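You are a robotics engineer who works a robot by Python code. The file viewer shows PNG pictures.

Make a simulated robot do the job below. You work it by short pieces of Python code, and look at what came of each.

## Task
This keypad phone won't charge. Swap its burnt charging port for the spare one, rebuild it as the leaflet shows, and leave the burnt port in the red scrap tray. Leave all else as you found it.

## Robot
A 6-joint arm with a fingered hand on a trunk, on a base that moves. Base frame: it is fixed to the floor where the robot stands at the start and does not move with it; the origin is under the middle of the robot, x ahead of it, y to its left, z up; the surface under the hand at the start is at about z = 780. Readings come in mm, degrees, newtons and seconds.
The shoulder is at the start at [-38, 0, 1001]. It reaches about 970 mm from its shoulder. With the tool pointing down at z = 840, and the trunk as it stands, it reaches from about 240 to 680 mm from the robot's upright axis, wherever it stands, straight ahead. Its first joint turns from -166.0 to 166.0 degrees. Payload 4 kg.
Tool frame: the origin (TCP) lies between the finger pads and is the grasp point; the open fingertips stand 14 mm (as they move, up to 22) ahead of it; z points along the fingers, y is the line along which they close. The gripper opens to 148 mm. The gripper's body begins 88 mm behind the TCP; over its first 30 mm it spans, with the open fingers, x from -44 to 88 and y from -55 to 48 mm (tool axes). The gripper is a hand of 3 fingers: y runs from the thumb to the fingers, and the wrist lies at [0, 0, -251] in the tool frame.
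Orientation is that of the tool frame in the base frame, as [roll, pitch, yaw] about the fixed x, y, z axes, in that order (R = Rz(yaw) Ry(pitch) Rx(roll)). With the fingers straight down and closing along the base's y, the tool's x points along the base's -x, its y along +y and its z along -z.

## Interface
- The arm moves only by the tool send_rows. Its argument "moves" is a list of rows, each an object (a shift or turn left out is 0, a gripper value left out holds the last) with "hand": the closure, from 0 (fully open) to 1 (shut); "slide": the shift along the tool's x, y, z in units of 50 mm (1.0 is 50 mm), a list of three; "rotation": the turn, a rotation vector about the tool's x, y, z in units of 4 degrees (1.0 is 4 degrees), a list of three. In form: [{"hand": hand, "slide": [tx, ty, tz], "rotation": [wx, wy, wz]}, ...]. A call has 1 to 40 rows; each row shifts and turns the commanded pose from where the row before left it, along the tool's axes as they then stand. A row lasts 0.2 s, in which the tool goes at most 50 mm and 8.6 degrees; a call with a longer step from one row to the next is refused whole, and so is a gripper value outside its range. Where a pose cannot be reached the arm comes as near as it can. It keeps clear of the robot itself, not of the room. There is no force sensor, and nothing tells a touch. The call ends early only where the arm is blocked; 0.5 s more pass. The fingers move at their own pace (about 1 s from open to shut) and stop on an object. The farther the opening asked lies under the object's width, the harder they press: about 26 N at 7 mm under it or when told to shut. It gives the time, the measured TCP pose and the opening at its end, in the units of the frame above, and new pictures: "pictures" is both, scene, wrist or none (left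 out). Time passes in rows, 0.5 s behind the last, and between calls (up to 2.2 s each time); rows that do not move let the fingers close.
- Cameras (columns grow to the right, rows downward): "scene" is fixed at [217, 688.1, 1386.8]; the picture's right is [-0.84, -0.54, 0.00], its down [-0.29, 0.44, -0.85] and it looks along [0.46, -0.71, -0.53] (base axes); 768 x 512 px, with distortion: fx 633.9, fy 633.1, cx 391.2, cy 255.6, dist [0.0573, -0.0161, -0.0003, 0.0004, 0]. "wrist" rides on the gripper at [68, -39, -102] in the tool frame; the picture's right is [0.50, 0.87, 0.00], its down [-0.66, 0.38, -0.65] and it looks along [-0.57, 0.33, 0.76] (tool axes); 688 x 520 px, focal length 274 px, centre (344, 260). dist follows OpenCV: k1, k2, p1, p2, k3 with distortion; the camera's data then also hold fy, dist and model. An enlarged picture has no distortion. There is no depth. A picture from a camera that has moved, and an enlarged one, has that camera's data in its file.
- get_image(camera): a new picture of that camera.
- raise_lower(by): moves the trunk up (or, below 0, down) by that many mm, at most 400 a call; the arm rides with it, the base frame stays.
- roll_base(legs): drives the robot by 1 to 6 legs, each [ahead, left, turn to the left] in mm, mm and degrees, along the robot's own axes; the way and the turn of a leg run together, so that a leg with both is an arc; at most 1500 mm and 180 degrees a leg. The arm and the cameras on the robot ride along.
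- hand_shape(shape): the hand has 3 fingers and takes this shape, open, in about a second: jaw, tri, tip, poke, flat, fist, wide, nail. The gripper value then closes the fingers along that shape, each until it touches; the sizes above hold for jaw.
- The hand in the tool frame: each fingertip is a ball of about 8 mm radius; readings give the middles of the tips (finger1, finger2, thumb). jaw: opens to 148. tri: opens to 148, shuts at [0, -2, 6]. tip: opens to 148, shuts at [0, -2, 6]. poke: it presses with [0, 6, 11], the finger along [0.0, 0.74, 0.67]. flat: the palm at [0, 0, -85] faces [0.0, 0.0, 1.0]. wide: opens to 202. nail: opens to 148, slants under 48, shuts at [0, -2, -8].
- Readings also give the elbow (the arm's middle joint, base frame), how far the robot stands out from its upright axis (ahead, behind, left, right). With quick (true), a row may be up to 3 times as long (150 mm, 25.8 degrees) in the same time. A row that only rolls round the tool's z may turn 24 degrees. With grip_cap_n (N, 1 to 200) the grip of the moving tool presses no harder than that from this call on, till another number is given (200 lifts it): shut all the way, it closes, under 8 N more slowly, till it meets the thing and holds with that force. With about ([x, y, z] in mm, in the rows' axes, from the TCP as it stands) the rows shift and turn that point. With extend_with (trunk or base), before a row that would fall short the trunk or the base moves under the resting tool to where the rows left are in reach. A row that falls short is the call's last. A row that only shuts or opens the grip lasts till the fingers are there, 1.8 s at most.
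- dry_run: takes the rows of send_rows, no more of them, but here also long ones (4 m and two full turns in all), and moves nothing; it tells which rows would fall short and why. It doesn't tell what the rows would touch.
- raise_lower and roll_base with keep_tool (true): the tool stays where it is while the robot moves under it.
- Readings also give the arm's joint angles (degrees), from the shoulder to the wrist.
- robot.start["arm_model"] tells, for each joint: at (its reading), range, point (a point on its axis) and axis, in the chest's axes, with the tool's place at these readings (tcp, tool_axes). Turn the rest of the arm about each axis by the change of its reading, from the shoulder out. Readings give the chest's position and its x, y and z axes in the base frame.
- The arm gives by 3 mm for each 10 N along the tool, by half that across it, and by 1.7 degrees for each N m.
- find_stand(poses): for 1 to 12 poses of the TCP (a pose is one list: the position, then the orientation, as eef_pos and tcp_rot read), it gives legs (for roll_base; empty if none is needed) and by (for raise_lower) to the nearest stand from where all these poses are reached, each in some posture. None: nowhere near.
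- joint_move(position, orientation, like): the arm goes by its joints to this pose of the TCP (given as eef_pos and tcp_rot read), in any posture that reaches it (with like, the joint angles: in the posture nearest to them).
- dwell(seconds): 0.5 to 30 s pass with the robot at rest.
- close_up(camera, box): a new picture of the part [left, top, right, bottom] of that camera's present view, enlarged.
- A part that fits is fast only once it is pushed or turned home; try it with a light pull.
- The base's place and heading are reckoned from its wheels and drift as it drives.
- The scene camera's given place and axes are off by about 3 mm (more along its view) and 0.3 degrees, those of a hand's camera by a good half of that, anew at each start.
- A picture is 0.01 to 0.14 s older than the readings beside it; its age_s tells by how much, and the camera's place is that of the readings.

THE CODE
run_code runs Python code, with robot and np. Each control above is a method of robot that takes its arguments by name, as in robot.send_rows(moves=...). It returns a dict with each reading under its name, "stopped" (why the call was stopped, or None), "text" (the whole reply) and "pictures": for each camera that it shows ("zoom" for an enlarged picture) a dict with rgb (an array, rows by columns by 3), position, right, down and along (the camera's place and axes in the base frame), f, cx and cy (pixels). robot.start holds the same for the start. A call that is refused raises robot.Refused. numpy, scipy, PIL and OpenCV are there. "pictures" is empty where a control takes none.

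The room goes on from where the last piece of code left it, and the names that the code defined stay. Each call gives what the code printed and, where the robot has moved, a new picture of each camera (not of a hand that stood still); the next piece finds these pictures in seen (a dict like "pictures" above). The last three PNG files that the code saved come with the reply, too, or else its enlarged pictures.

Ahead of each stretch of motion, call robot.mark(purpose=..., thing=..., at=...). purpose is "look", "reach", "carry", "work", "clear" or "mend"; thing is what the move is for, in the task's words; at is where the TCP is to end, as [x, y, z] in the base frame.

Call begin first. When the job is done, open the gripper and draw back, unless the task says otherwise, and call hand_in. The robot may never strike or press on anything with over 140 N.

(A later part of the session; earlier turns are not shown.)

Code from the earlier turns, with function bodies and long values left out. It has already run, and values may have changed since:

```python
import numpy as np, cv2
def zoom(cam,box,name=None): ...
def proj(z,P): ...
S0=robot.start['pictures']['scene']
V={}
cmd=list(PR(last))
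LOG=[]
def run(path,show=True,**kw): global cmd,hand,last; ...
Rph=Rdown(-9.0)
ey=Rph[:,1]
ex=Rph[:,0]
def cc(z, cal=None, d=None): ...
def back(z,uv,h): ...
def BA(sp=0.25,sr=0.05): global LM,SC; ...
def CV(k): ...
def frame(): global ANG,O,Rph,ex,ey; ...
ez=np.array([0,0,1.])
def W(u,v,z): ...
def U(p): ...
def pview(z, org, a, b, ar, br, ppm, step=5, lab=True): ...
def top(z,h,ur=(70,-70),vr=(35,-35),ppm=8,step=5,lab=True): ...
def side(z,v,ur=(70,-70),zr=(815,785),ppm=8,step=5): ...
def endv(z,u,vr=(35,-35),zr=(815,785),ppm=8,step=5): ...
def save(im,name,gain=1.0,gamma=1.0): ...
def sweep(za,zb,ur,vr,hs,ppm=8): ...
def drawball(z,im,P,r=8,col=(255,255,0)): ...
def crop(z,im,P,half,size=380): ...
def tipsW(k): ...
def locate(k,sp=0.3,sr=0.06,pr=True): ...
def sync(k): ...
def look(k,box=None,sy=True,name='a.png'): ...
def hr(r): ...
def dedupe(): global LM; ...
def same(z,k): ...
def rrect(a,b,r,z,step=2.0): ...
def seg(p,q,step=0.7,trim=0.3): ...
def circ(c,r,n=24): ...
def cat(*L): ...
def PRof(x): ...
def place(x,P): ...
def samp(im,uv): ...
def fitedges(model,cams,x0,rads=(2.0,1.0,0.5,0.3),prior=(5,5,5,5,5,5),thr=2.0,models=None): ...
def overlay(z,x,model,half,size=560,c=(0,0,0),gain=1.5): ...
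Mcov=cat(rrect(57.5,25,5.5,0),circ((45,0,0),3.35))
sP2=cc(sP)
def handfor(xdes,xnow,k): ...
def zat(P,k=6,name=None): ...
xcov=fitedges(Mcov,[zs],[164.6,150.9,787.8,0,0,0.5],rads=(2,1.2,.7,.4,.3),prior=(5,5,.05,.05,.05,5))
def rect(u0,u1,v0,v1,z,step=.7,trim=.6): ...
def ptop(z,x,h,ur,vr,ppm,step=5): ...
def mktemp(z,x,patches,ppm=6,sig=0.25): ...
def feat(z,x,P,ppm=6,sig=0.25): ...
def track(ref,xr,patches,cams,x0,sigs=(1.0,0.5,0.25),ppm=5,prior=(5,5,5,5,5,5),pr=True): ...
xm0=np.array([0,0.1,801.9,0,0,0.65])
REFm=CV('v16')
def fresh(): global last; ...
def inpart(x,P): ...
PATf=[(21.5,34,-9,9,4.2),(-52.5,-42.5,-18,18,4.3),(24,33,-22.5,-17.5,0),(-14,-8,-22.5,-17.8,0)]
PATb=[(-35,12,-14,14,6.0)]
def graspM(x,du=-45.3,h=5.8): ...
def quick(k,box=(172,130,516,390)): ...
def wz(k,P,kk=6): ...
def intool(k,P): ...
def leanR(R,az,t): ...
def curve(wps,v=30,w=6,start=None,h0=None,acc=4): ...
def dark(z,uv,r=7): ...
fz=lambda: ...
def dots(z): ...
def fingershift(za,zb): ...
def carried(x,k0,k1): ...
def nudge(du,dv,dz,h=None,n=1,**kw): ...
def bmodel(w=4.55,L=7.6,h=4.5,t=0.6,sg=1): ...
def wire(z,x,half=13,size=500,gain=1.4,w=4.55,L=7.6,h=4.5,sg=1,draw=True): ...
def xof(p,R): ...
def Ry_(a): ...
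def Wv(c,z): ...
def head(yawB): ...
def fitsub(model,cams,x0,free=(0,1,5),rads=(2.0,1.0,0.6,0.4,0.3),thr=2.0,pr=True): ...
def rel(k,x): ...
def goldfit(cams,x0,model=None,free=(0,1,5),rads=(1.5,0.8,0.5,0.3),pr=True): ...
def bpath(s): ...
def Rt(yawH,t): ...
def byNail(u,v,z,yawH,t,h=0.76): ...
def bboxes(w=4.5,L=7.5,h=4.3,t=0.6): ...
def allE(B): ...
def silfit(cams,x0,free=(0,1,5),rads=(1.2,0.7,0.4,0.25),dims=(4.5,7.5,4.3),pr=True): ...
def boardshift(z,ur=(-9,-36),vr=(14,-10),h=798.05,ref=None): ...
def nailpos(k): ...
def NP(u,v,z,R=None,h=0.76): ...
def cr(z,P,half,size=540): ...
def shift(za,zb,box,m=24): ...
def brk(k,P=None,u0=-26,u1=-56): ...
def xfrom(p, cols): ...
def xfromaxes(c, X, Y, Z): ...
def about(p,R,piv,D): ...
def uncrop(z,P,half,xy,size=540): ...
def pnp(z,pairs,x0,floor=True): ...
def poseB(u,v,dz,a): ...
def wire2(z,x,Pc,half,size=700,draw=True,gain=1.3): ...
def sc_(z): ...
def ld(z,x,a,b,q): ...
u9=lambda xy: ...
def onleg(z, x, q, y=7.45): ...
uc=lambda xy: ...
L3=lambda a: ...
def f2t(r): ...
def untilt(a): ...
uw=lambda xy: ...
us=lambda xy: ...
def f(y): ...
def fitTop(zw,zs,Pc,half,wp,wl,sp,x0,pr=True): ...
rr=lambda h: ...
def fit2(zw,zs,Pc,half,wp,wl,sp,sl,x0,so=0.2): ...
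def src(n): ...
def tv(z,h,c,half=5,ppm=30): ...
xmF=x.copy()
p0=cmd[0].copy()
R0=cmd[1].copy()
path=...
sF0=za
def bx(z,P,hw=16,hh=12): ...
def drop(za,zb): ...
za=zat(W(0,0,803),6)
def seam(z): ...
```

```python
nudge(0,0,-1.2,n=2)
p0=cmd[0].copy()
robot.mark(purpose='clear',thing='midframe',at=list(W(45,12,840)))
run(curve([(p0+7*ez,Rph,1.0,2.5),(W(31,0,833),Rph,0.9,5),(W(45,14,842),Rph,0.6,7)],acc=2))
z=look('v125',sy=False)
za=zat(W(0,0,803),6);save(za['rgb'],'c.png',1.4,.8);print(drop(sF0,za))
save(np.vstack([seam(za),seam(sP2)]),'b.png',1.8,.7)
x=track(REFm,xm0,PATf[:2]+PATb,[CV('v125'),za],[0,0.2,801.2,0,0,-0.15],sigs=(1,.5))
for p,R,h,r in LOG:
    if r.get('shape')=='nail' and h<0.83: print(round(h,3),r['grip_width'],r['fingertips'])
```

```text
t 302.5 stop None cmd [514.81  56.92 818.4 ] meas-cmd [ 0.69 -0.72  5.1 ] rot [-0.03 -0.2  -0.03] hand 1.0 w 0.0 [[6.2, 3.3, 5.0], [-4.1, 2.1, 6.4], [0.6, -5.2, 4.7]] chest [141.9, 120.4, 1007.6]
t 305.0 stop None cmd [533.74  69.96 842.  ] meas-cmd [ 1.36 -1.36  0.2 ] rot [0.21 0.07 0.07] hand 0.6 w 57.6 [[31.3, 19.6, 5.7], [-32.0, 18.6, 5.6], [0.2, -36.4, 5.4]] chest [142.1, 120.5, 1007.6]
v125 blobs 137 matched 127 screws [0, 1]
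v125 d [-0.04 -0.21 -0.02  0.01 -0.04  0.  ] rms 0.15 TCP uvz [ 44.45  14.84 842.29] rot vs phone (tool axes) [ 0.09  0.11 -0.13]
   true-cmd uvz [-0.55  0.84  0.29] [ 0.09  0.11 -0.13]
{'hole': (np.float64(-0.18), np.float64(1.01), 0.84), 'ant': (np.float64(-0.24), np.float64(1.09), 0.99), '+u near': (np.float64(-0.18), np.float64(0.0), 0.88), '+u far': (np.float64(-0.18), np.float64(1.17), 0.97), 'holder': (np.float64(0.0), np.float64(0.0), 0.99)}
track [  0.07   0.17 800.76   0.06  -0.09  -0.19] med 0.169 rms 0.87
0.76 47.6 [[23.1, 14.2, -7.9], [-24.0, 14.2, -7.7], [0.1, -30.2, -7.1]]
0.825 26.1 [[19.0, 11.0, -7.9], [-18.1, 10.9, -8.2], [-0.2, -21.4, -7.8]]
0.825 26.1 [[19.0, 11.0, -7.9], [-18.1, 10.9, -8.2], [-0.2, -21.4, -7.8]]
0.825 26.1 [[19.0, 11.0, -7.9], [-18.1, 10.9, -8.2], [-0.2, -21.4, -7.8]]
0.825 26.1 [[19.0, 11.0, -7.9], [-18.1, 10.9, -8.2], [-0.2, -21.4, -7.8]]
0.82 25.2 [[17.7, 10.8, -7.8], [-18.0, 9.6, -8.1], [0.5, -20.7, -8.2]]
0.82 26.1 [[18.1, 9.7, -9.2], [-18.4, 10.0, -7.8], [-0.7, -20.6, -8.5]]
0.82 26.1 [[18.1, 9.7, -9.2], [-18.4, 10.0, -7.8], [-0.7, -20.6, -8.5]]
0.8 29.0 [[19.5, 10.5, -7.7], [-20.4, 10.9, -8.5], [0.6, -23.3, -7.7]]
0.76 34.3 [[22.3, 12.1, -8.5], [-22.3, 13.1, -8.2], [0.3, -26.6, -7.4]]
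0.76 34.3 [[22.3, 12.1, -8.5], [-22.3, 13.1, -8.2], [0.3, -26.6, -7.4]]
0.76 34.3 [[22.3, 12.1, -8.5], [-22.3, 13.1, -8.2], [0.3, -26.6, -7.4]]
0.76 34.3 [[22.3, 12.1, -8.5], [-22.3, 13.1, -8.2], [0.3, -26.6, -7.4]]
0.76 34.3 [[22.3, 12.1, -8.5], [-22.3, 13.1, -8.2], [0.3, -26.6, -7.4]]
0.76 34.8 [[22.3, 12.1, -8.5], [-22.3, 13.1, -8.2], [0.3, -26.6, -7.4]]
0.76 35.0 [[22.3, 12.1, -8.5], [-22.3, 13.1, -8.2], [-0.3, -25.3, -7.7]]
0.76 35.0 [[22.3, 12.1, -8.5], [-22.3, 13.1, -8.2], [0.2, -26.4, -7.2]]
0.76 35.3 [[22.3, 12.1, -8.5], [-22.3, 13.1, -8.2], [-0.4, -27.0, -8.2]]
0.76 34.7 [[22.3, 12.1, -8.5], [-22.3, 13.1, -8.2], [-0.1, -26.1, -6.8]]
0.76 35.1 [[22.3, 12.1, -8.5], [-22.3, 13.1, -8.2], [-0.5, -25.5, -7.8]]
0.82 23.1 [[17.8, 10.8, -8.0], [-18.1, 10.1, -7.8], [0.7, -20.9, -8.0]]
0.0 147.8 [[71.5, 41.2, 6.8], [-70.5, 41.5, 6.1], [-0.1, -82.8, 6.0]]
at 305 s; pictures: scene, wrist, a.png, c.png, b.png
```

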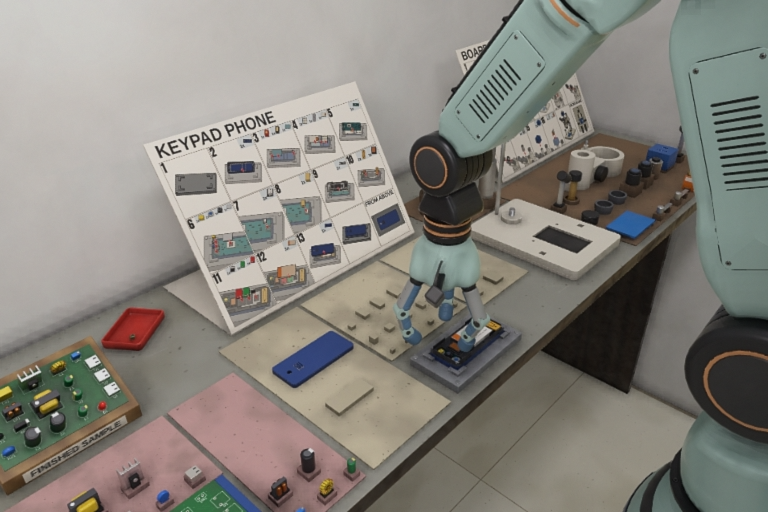

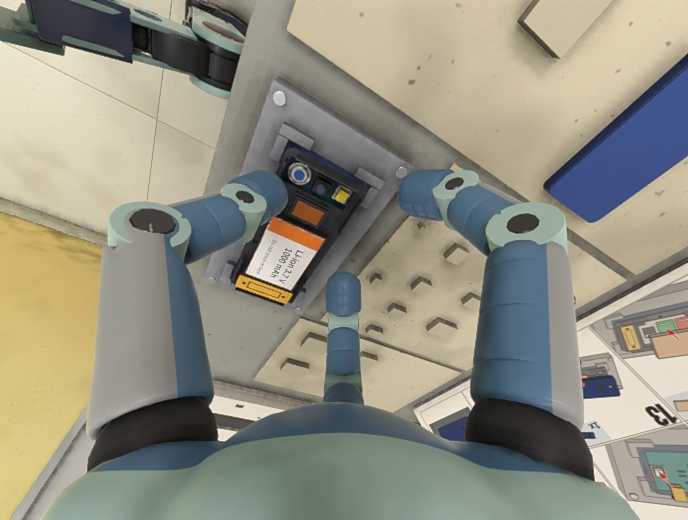

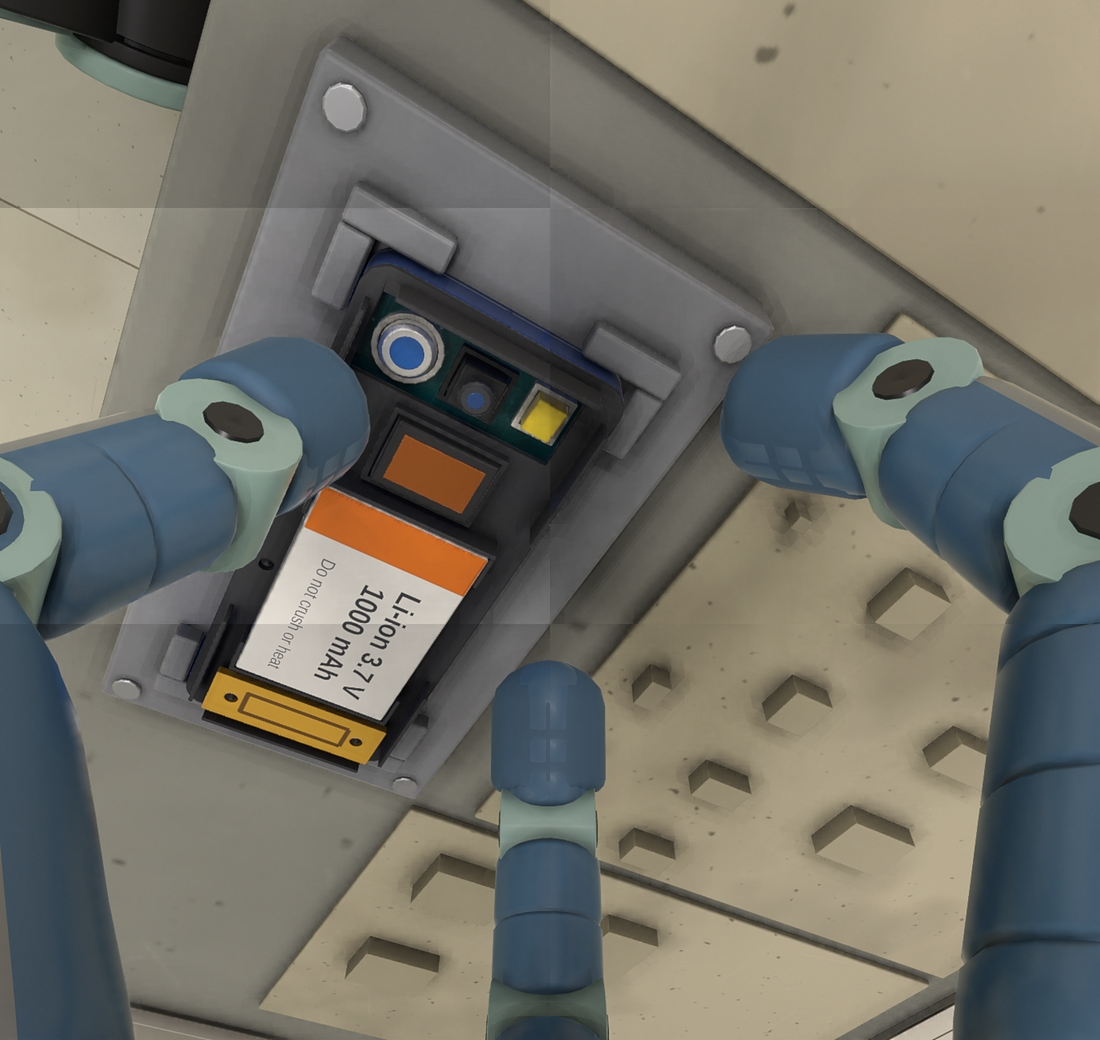

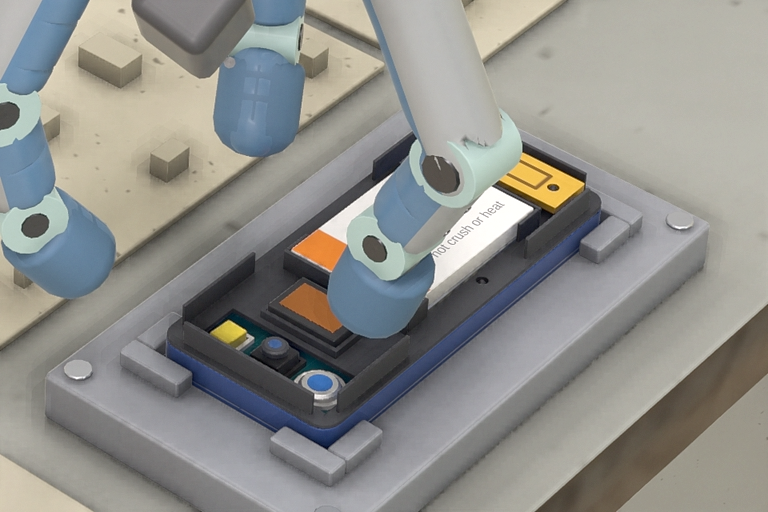

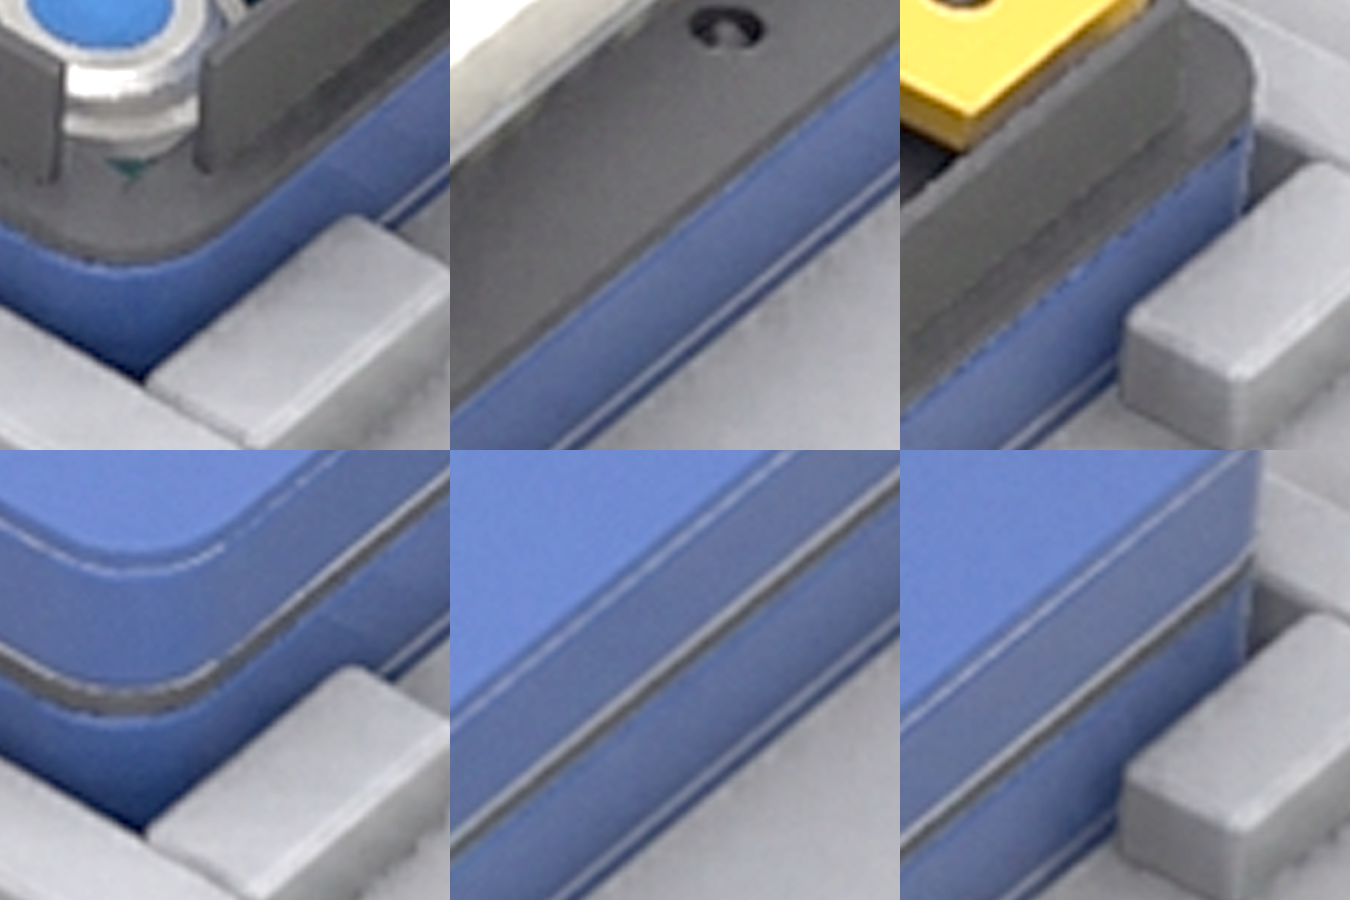

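```python
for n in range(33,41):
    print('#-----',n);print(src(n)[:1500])
Pcv=W(*xcov[:3]);zcv=zat(Pcv,4)
save(np.hstack([top(S0,787.3,(260,70),(230,-70),3,step=20),top(cc(seen['scene']) if False else zoom('scene',[200,290,460,470]),787.3,(260,70),(230,-70),3,step=20)]),'b.png',1.1,.9)
save(np.hstack([cv2.resize(V[k]['rgb'][400:1600,600:2200],(800,600),interpolation=cv2.INTER_AREA) if V[k]['rgb'].shape[0]>1000 else cv2.resize(V[k]['rgb'],(800,600)) for k in ('v13','v14')]),'c.png',1.2,.85)
```

```text
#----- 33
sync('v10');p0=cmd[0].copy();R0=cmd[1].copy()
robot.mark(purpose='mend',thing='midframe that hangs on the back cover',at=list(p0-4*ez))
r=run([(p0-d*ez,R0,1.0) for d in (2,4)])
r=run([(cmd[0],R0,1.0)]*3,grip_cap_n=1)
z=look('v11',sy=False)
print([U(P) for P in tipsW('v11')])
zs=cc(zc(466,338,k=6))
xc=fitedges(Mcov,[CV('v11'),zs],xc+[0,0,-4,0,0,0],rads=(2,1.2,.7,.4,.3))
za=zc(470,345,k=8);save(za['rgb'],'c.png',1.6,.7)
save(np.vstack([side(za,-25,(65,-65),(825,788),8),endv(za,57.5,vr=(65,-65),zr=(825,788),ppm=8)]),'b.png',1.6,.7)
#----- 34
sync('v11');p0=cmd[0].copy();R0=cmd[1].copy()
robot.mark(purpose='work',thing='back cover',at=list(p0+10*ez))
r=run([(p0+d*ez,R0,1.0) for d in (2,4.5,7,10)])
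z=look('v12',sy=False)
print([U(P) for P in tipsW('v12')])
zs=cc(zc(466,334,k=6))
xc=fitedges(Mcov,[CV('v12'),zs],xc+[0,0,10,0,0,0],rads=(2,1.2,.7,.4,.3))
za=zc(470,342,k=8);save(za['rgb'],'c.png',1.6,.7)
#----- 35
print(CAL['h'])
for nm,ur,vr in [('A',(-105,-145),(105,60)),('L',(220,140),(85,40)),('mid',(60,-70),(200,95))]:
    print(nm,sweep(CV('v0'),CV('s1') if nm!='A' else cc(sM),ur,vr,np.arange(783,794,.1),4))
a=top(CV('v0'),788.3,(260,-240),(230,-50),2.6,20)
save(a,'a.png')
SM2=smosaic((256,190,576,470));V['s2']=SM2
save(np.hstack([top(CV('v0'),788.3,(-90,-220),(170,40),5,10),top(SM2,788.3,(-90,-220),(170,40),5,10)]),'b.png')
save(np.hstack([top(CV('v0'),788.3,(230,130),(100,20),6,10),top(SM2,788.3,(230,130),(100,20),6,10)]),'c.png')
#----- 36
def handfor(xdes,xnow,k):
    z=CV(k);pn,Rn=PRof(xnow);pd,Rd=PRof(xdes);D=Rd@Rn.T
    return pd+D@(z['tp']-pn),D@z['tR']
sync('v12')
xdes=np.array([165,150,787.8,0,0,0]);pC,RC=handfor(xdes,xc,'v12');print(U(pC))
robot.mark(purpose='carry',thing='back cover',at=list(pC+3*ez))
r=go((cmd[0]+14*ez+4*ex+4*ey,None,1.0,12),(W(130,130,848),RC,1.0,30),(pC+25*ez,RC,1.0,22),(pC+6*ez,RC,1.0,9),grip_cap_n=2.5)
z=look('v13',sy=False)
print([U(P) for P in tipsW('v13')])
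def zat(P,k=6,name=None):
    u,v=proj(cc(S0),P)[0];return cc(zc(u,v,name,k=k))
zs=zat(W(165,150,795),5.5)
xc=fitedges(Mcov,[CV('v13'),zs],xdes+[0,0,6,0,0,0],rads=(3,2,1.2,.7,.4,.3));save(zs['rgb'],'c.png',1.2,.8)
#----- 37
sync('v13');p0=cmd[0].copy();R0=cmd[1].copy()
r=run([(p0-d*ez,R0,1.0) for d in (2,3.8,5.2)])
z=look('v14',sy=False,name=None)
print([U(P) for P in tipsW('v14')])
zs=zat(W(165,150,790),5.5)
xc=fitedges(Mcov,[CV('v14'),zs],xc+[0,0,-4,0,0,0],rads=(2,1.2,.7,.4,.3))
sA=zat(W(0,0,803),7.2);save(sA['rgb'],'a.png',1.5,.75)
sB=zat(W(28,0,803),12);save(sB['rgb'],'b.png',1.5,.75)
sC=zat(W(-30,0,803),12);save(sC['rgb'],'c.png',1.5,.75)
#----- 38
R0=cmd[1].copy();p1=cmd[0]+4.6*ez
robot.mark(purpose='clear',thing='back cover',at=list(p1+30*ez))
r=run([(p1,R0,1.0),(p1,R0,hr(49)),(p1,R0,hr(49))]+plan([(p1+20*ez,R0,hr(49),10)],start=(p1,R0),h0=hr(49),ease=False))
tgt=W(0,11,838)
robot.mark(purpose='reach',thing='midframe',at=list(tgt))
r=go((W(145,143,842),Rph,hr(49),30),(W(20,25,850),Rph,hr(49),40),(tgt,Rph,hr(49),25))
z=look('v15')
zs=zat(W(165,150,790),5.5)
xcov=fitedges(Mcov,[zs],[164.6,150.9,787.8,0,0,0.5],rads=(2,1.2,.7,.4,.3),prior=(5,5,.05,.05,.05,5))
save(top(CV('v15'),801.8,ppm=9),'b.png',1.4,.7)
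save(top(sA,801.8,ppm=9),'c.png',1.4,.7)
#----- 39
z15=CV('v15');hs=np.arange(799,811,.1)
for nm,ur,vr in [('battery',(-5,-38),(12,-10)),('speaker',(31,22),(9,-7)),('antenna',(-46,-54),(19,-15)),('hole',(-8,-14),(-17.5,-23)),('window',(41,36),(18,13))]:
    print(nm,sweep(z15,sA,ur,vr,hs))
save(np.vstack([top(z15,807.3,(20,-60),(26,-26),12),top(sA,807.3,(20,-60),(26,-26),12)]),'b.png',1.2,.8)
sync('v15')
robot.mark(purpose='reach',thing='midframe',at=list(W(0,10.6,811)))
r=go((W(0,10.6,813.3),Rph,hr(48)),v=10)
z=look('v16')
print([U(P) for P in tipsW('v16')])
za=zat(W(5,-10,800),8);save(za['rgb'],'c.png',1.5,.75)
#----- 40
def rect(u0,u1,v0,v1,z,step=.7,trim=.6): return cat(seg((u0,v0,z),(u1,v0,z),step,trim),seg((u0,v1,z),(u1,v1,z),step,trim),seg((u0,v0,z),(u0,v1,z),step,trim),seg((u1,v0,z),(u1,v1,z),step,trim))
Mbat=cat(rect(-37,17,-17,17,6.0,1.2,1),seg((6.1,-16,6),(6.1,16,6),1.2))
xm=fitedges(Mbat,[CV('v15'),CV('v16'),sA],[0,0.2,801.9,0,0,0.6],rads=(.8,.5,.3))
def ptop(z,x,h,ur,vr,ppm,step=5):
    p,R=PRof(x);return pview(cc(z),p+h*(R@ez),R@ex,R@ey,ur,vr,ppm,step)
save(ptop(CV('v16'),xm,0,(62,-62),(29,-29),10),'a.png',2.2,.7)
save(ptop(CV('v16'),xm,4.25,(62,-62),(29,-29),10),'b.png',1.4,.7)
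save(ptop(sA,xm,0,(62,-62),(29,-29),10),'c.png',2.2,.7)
at 305 s; pictures: b.png, c.png
```

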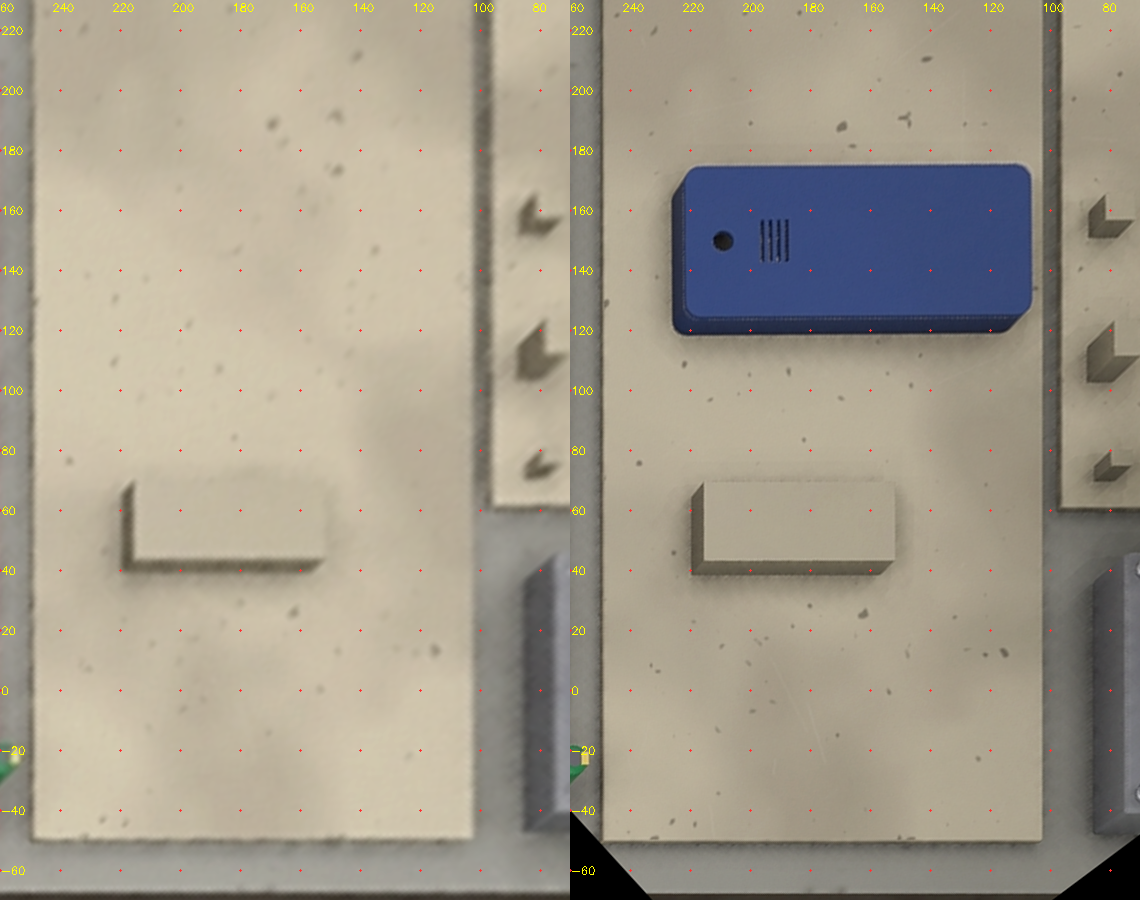

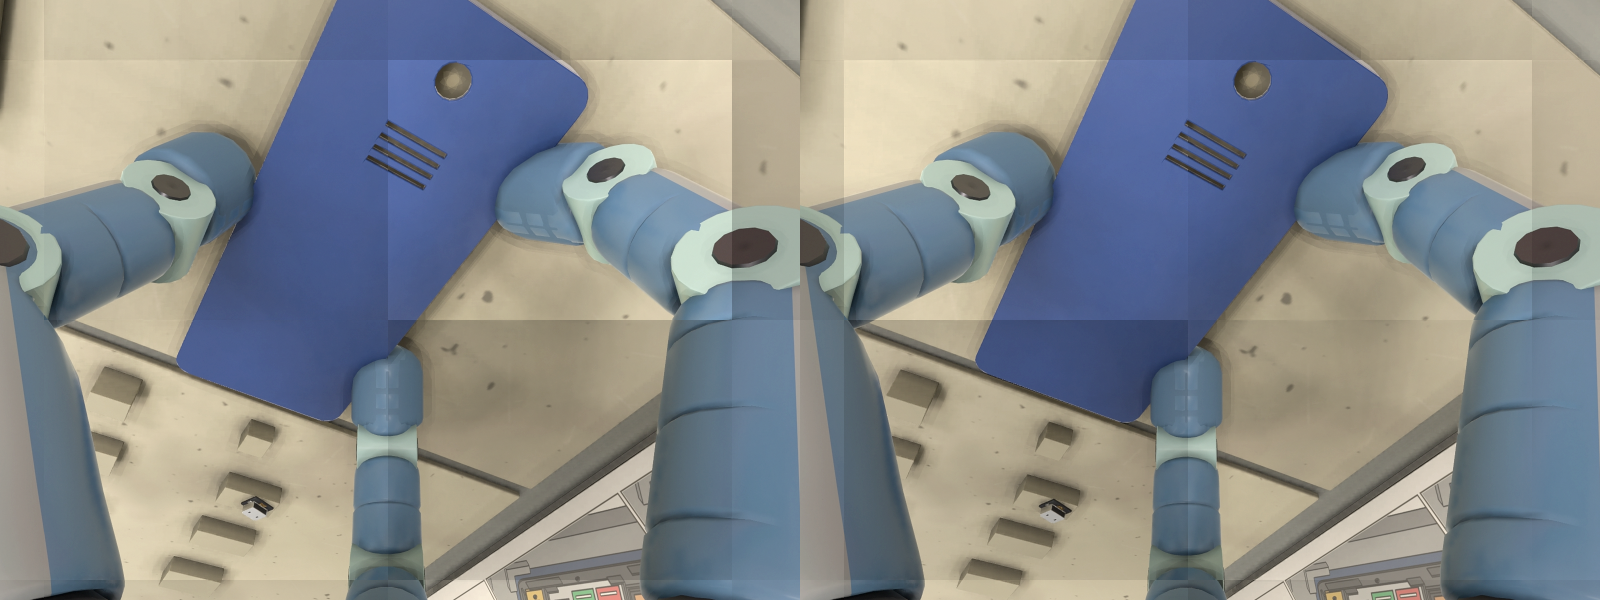

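```python
for k,x0 in (('v3',[0,0,808.6,0,0,0]),('v9',[1,0,811.6,0,0,0]),('v10',[1,0,820,0,0,0]),('v11',[1,0,816.5,0,0,0]),('v12',[1.5,0,826.5,0,0,0]),('v13',[165,151,792.8,0,0,0]),('v14',[165,151,792,0,0,0])):
    zz=CV(k);x=fitedges(Mcov,[zz],x0,rads=(3,2,1.2,.7,.4,.3))
    print(k,U(zz['tp']).round(2),inpart(x,np.array(tipsW(k))).round(1).tolist(),inpart(x,zz['tp']).round(1))
# finger posture in the jaw, seen from the side
save(np.hstack([cv2.resize(V['v125']['rgb'][500:1500,700:2100],(840,600)),cv2.resize(V['v32']['rgb'][500:1500,700:2100],(840,600))]),'b.png',1.2,.85)
```

```text
fit [  0.23  -0.1  809.05   0.     0.3    0.07] inliers 198 / 209
v3 [  0.23  11.67 810.09] [[33.0, 31.3, -5.3], [-35.5, 32.8, -4.7], [0.1, -31.8, -4.4]] [[-0.  11.8  1. ]]
fit [  0.76   0.57 812.32   0.36  -0.35   1.34] inliers 185 / 196
v9 [  0.9   11.27 816.54] [[32.6, 30.6, -2.0], [-32.3, 30.8, -1.5], [-0.2, -31.1, -1.9]] [[-0.1 10.7  4.3]]
fit [  1.19  -0.07 821.62   1.18  -0.94   1.71] inliers 166 / 189
v10 [  0.96  11.27 825.74] [[30.2, 29.5, -2.5], [-33.2, 29.9, -1.3], [-0.6, -30.0, -1.5]] [[-0.6 11.2  4.3]]
fit [  1.08  -0.06 817.31   0.33  -0.87   1.32] inliers 173 / 194
v11 [  0.91  11.37 822.  ] [[31.2, 30.6, -1.3], [-32.9, 30.8, -0.9], [-0.8, -29.9, -0.5]] [[-0.5 11.4  4.7]]
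fit [  2.36  -0.14 827.48   0.36  -0.88   1.25] inliers 168 / 192
v12 [  2.17  11.27 832.19] [[31.2, 30.5, -1.2], [-32.9, 30.9, -0.8], [-0.8, -30.0, -0.5]] [[-0.5 11.4  4.8]]
fit [164.66 150.5  793.44  -0.21   0.08   0.54] inliers 188 / 196
v13 [164.91 161.53 798.14] [[31.0, 29.3, -1.0], [-31.4, 30.0, -0.6], [0.1, -30.3, -0.2]] [[ 0.2 11.1  4.7]]
fit [164.71 150.89 792.15  -1.06  -0.2    0.49] inliers 188 / 197
v14 [164.95 162.09 796.74] [[31.6, 29.0, -0.1], [-31.4, 29.5, -0.4], [0.1, -30.1, -0.0]] [[ 0.1 11.3  4.4]]
at 305 s; pictures: b.png
```

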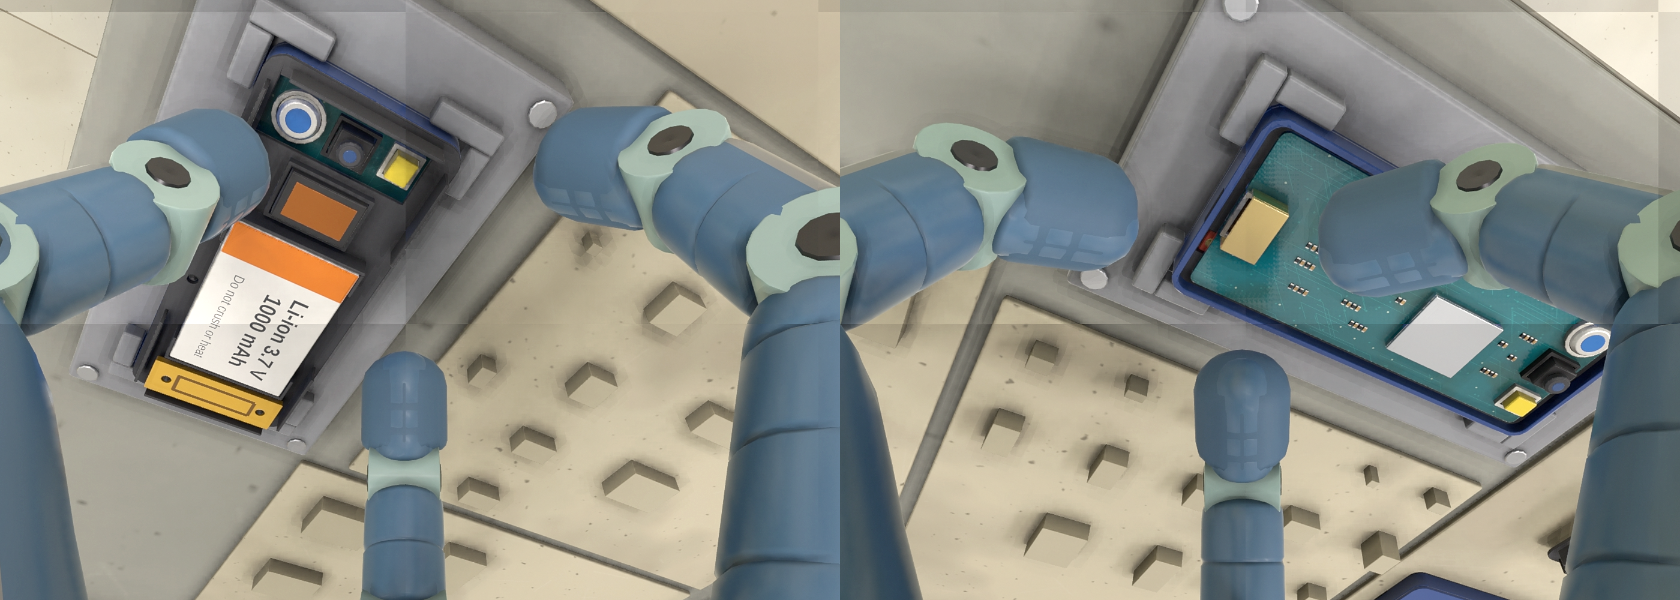

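```python
sync('v125')
pg=place(xcov,(0,10.5,0))[0];pg[2]=799.0;Rg=Ry_(0.25);print(U(pg))
robot.mark(purpose='reach',thing='back cover',at=list(pg))
run(curve([(W(110,95,842),Rg,hr(46.5),22),(pg+24*ez-6*ex-8*ey,Rg,hr(47),18),(pg+9*ez,Rg,hr(47),7)],acc=3),grip_cap_n=8)
z=look('v126',sy=False)
zs=zat(W(*xcov[:3]),5.5)
xc=fitedges(Mcov,[CV('v126')],xcov,rads=(2,1.2,.7,.4,.3),prior=(5,5,.05,.05,.05,5))
print(inpart(xc,np.array(tipsW('v126'))).round(1),inpart(xc,z['tp']))
save(zs['rgb'],'c.png',1.2,.85)
```

```text
[164.35 159.97 799.  ]
t 308.2 stop None cmd [697.51 163.4  808.  ] meas-cmd [-0.51  1.2   2.  ] rot [ 0.21  0.07 -0.18] hand 0.469 w 78.2 [[40.5, 23.9, 6.2], [-41.6, 23.2, 5.6], [-0.2, -47.4, 6.7]] chest [142.2, 120.5, 1007.6]
v126 blobs 125 matched 105 screws []
v126 d [ 1.46 -0.1   0.27  0.01  0.07  0.06] rms 0.21 TCP uvz [165.21 159.11 808.7 ] rot vs phone (tool axes) [ 0.09  0.12 -0.12]
   true-cmd uvz [ 0.86 -0.85  0.7 ] [0.09 0.12 0.13]
fit [164.67 149.34 788.29  -0.06  -0.     0.37] inliers 206 / 210
[[ 40.9  33.9  14.2]
 [-41.2  32.8  14.7]
 [  0.5 -37.6  13.8]] [[ 0.48  9.8  20.4 ]]
at 308 s; pictures: scene, wrist, a.png, c.png
```

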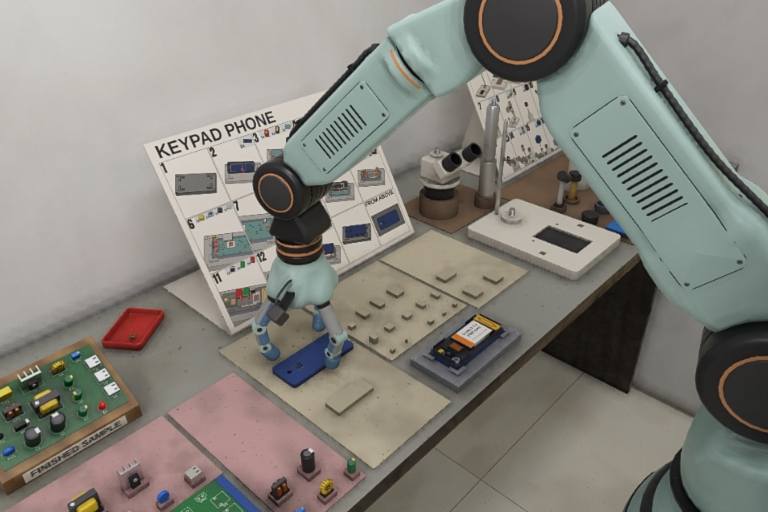

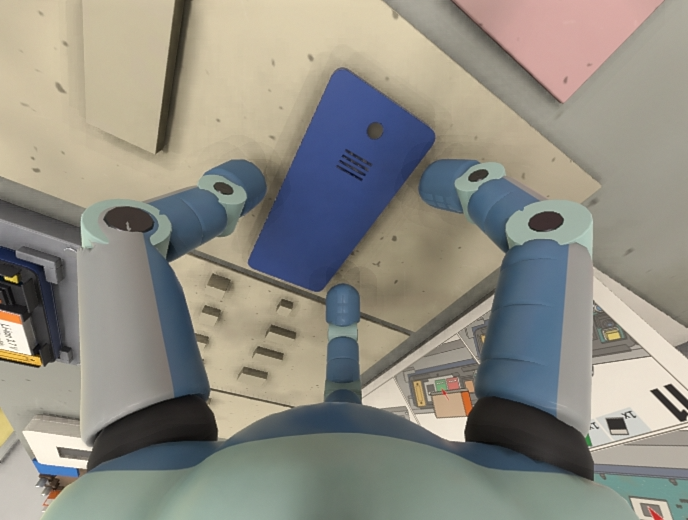

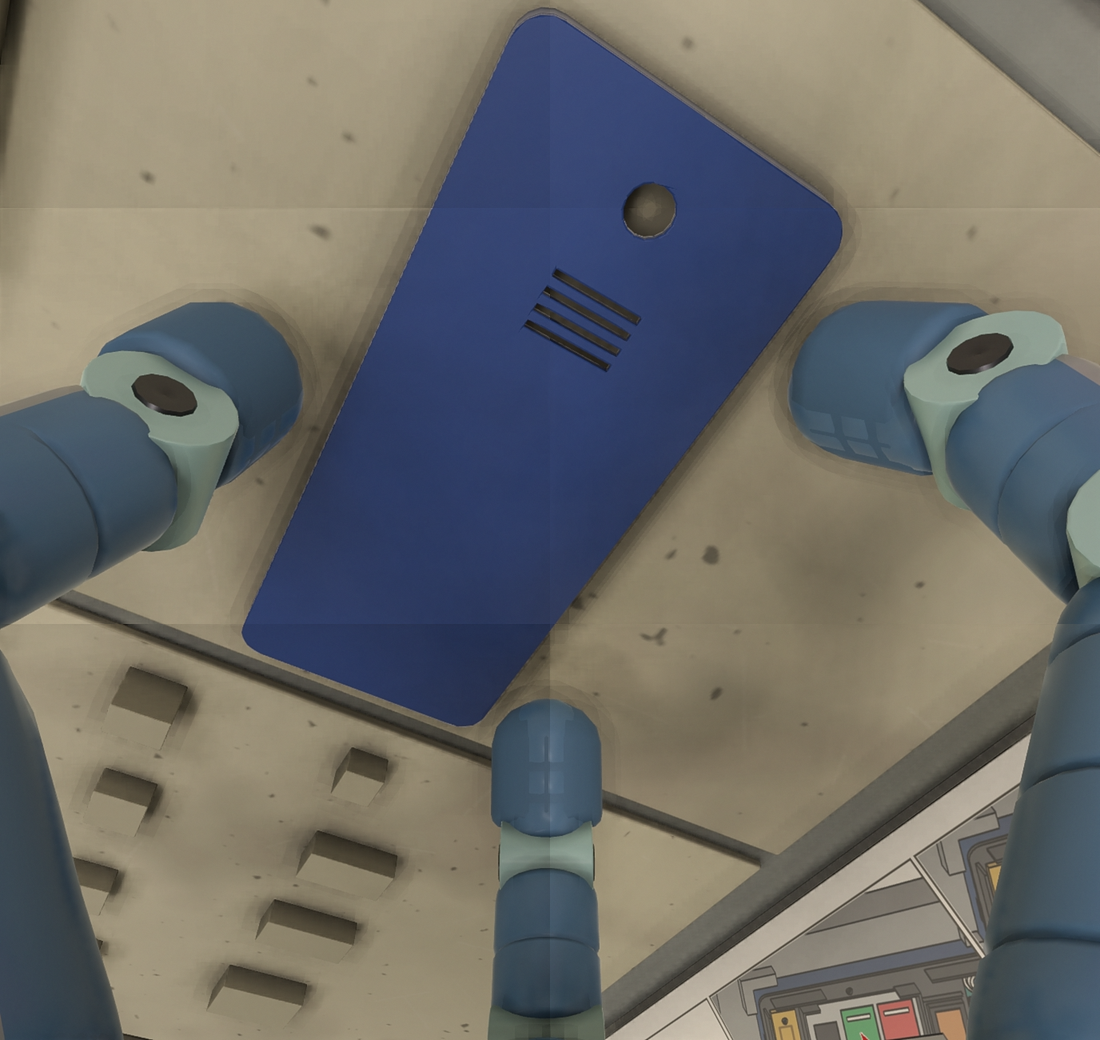

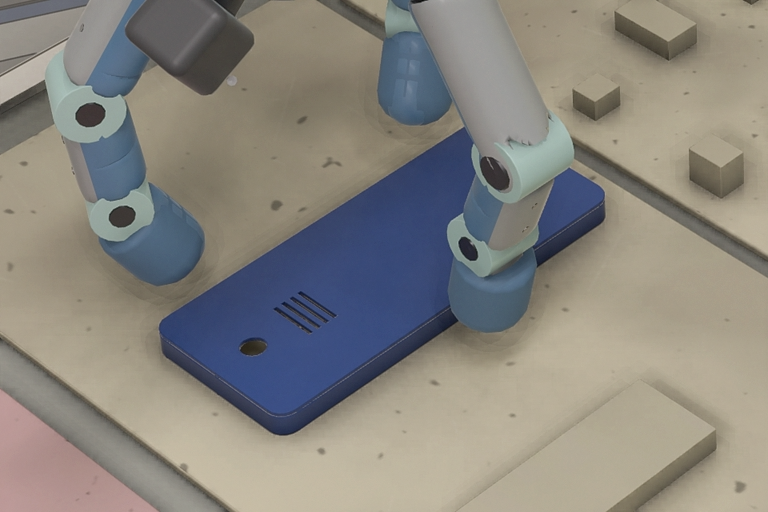

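```python
sync('v126')
pg=place(xc,(0,10.5,0))[0];pg[2]=799.0;Rg=Ry_(0.35)
run(curve([(pg+3*ez,Rg,hr(47),2.5),(pg,Rg,hr(47),1.5)],acc=1)+[(pg,Rg,1.0)]*3,grip_cap_n=2.5)
z=look('v127',sy=False)
zs=zat(W(*xcov[:3]),5.5)
xc=fitedges(Mcov,[CV('v127'),zs],xcov,rads=(2,1.2,.7,.4,.3))
print(inpart(xc,np.array(tipsW('v127'))).round(1),inpart(xc,z['tp']))
save(zs['rgb'],'c.png',1.2,.85)
```

```text
t 311.0 stop None cmd [697.45 163.8  799.  ] meas-cmd [ 0.35 -0.7   0.9 ] rot [-0.34 -0.25  0.22] hand 1.0 w 61.0 [[30.7, 19.7, 5.9], [-30.4, 18.1, 6.3], [0.0, -43.1, 7.2]] chest [142.1, 120.4, 1007.6]
v127 blobs 108 matched 87 screws []
v127 d [ 1.79  0.25 -0.79  0.01 -0.02 -0.  ] rms 0.34 TCP uvz [164.74 160.79 799.19] rot vs phone (tool axes) [-0.25 -0.26 -0.62]
   true-cmd uvz [0.   0.96 0.19] [-0.25 -0.26 -0.27]
fit [165.19 148.13 788.04   0.04  -0.15   0.82] inliers 339 / 376
[[ 30.   32.5   5.3]
 [-31.1  30.7   5. ]
 [ -0.5 -30.4   3.7]] [[-0.66 12.64 11.16]]
at 311 s; pictures: scene, wrist, a.png, c.png
```

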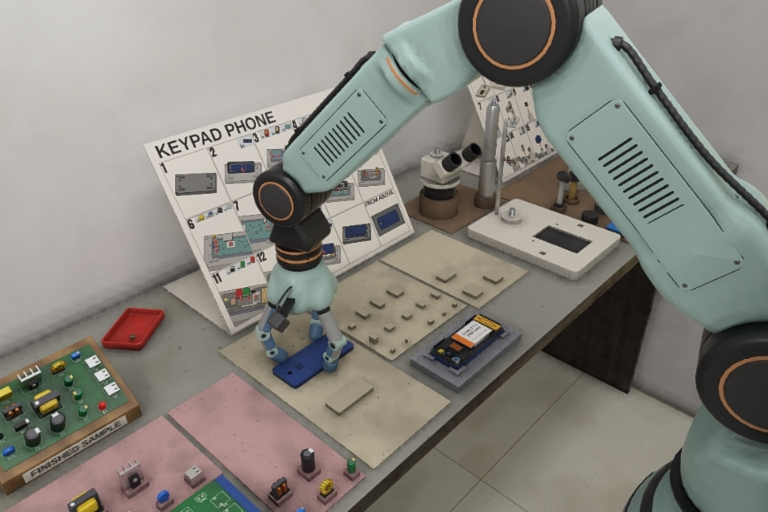

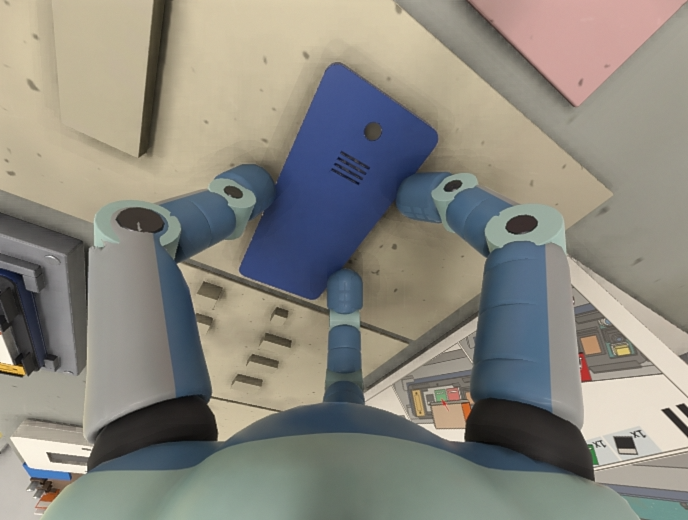

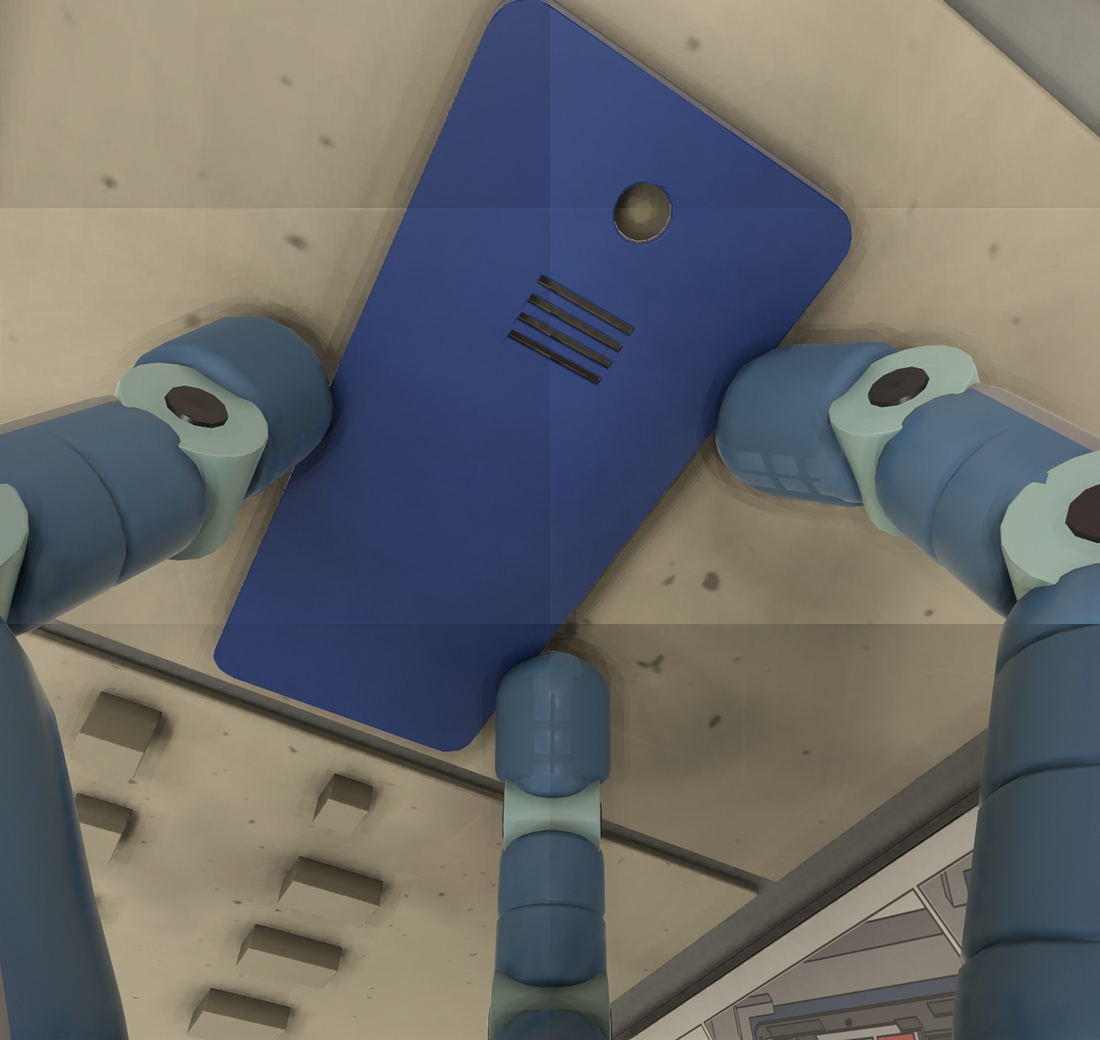

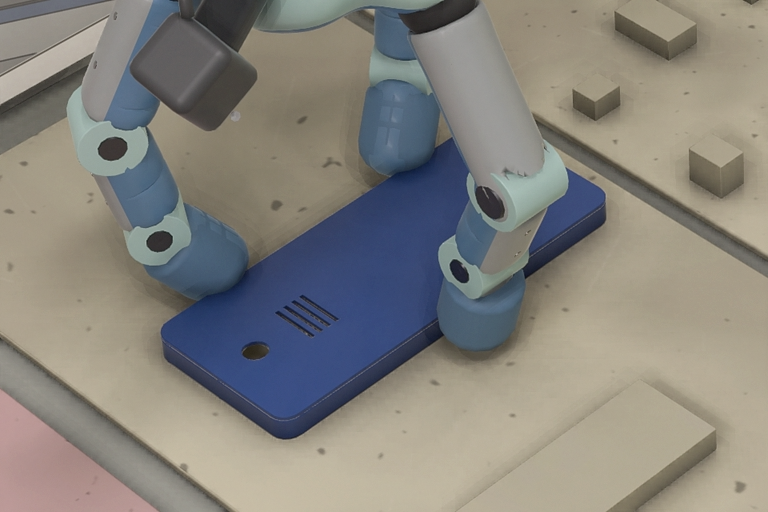

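```python
xcA=xc.copy();xw0=fitedges(Mcov,[CV('v127')],xc,rads=(1.2,.7,.4,.3));print(inpart(xw0,z['tp']))
sync('v127');p0=cmd[0].copy();R0=cmd[1].copy()
robot.mark(purpose='carry',thing='back cover',at=list(W(0,12,822)))
run([(p0+d*ez,R0,1.0) for d in (0.7,2,4,6.2,8)])
z=look('v128',sy=False,name=None)
zs=zat(W(*xcov[:3])+8*ez,5.5)
xc=fitedges(Mcov,[CV('v128'),zs],carried(xcA,'v127','v128'),rads=(4,2,1.2,.7,.4,.3))
xw=fitedges(Mcov,[CV('v128')],xc,rads=(1.2,.7,.4,.3))
print(inpart(xc,np.array(tipsW('v128'))).round(1),inpart(xc,z['tp']),inpart(xw,z['tp']))
save(zs['rgb'],'c.png',1.2,.85)
```

```text
fit [165.25 148.13 788.33   0.05   0.08   0.85] inliers 197 / 203
[[-0.69 12.65 10.87]]
t 312.5 stop None cmd [698.39 163.64 807.19] meas-cmd [-0.99 -0.54 -0.49] rot [-0.05 -0.04 -0.06] hand 1.0 w 49.7 [[25.8, 15.4, 6.3], [-19.4, 11.8, 5.8], [0.1, -38.5, 6.4]] chest [142.2, 120.5, 1007.6]
v128 blobs 122 matched 96 screws [2]
v128 d [ 2.01  1.25 -0.04  0.1  -0.02 -0.01] rms 0.33 TCP uvz [164.49 160.75 806.24] rot vs phone (tool axes) [-0.24 -0.24 -0.62]
   true-cmd uvz [-0.25 -0.05 -0.96] [0.01 0.01 0.  ]
fit [168.05 145.52 801.16  -1.13   2.9    1.4 ] inliers 110 / 152
fit [167.82 145.83 800.73  -1.45   2.68   1.65] inliers 82 / 103
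[[ 21.5  30.9  -3. ]
 [-23.5  26.7   0.1]
 [ -3.4 -23.4  -0.8]] [[-3.68 15.23  4.96]] [[-3.51 14.96  5.29]]
at 314 s; pictures: scene, wrist, c.png
```

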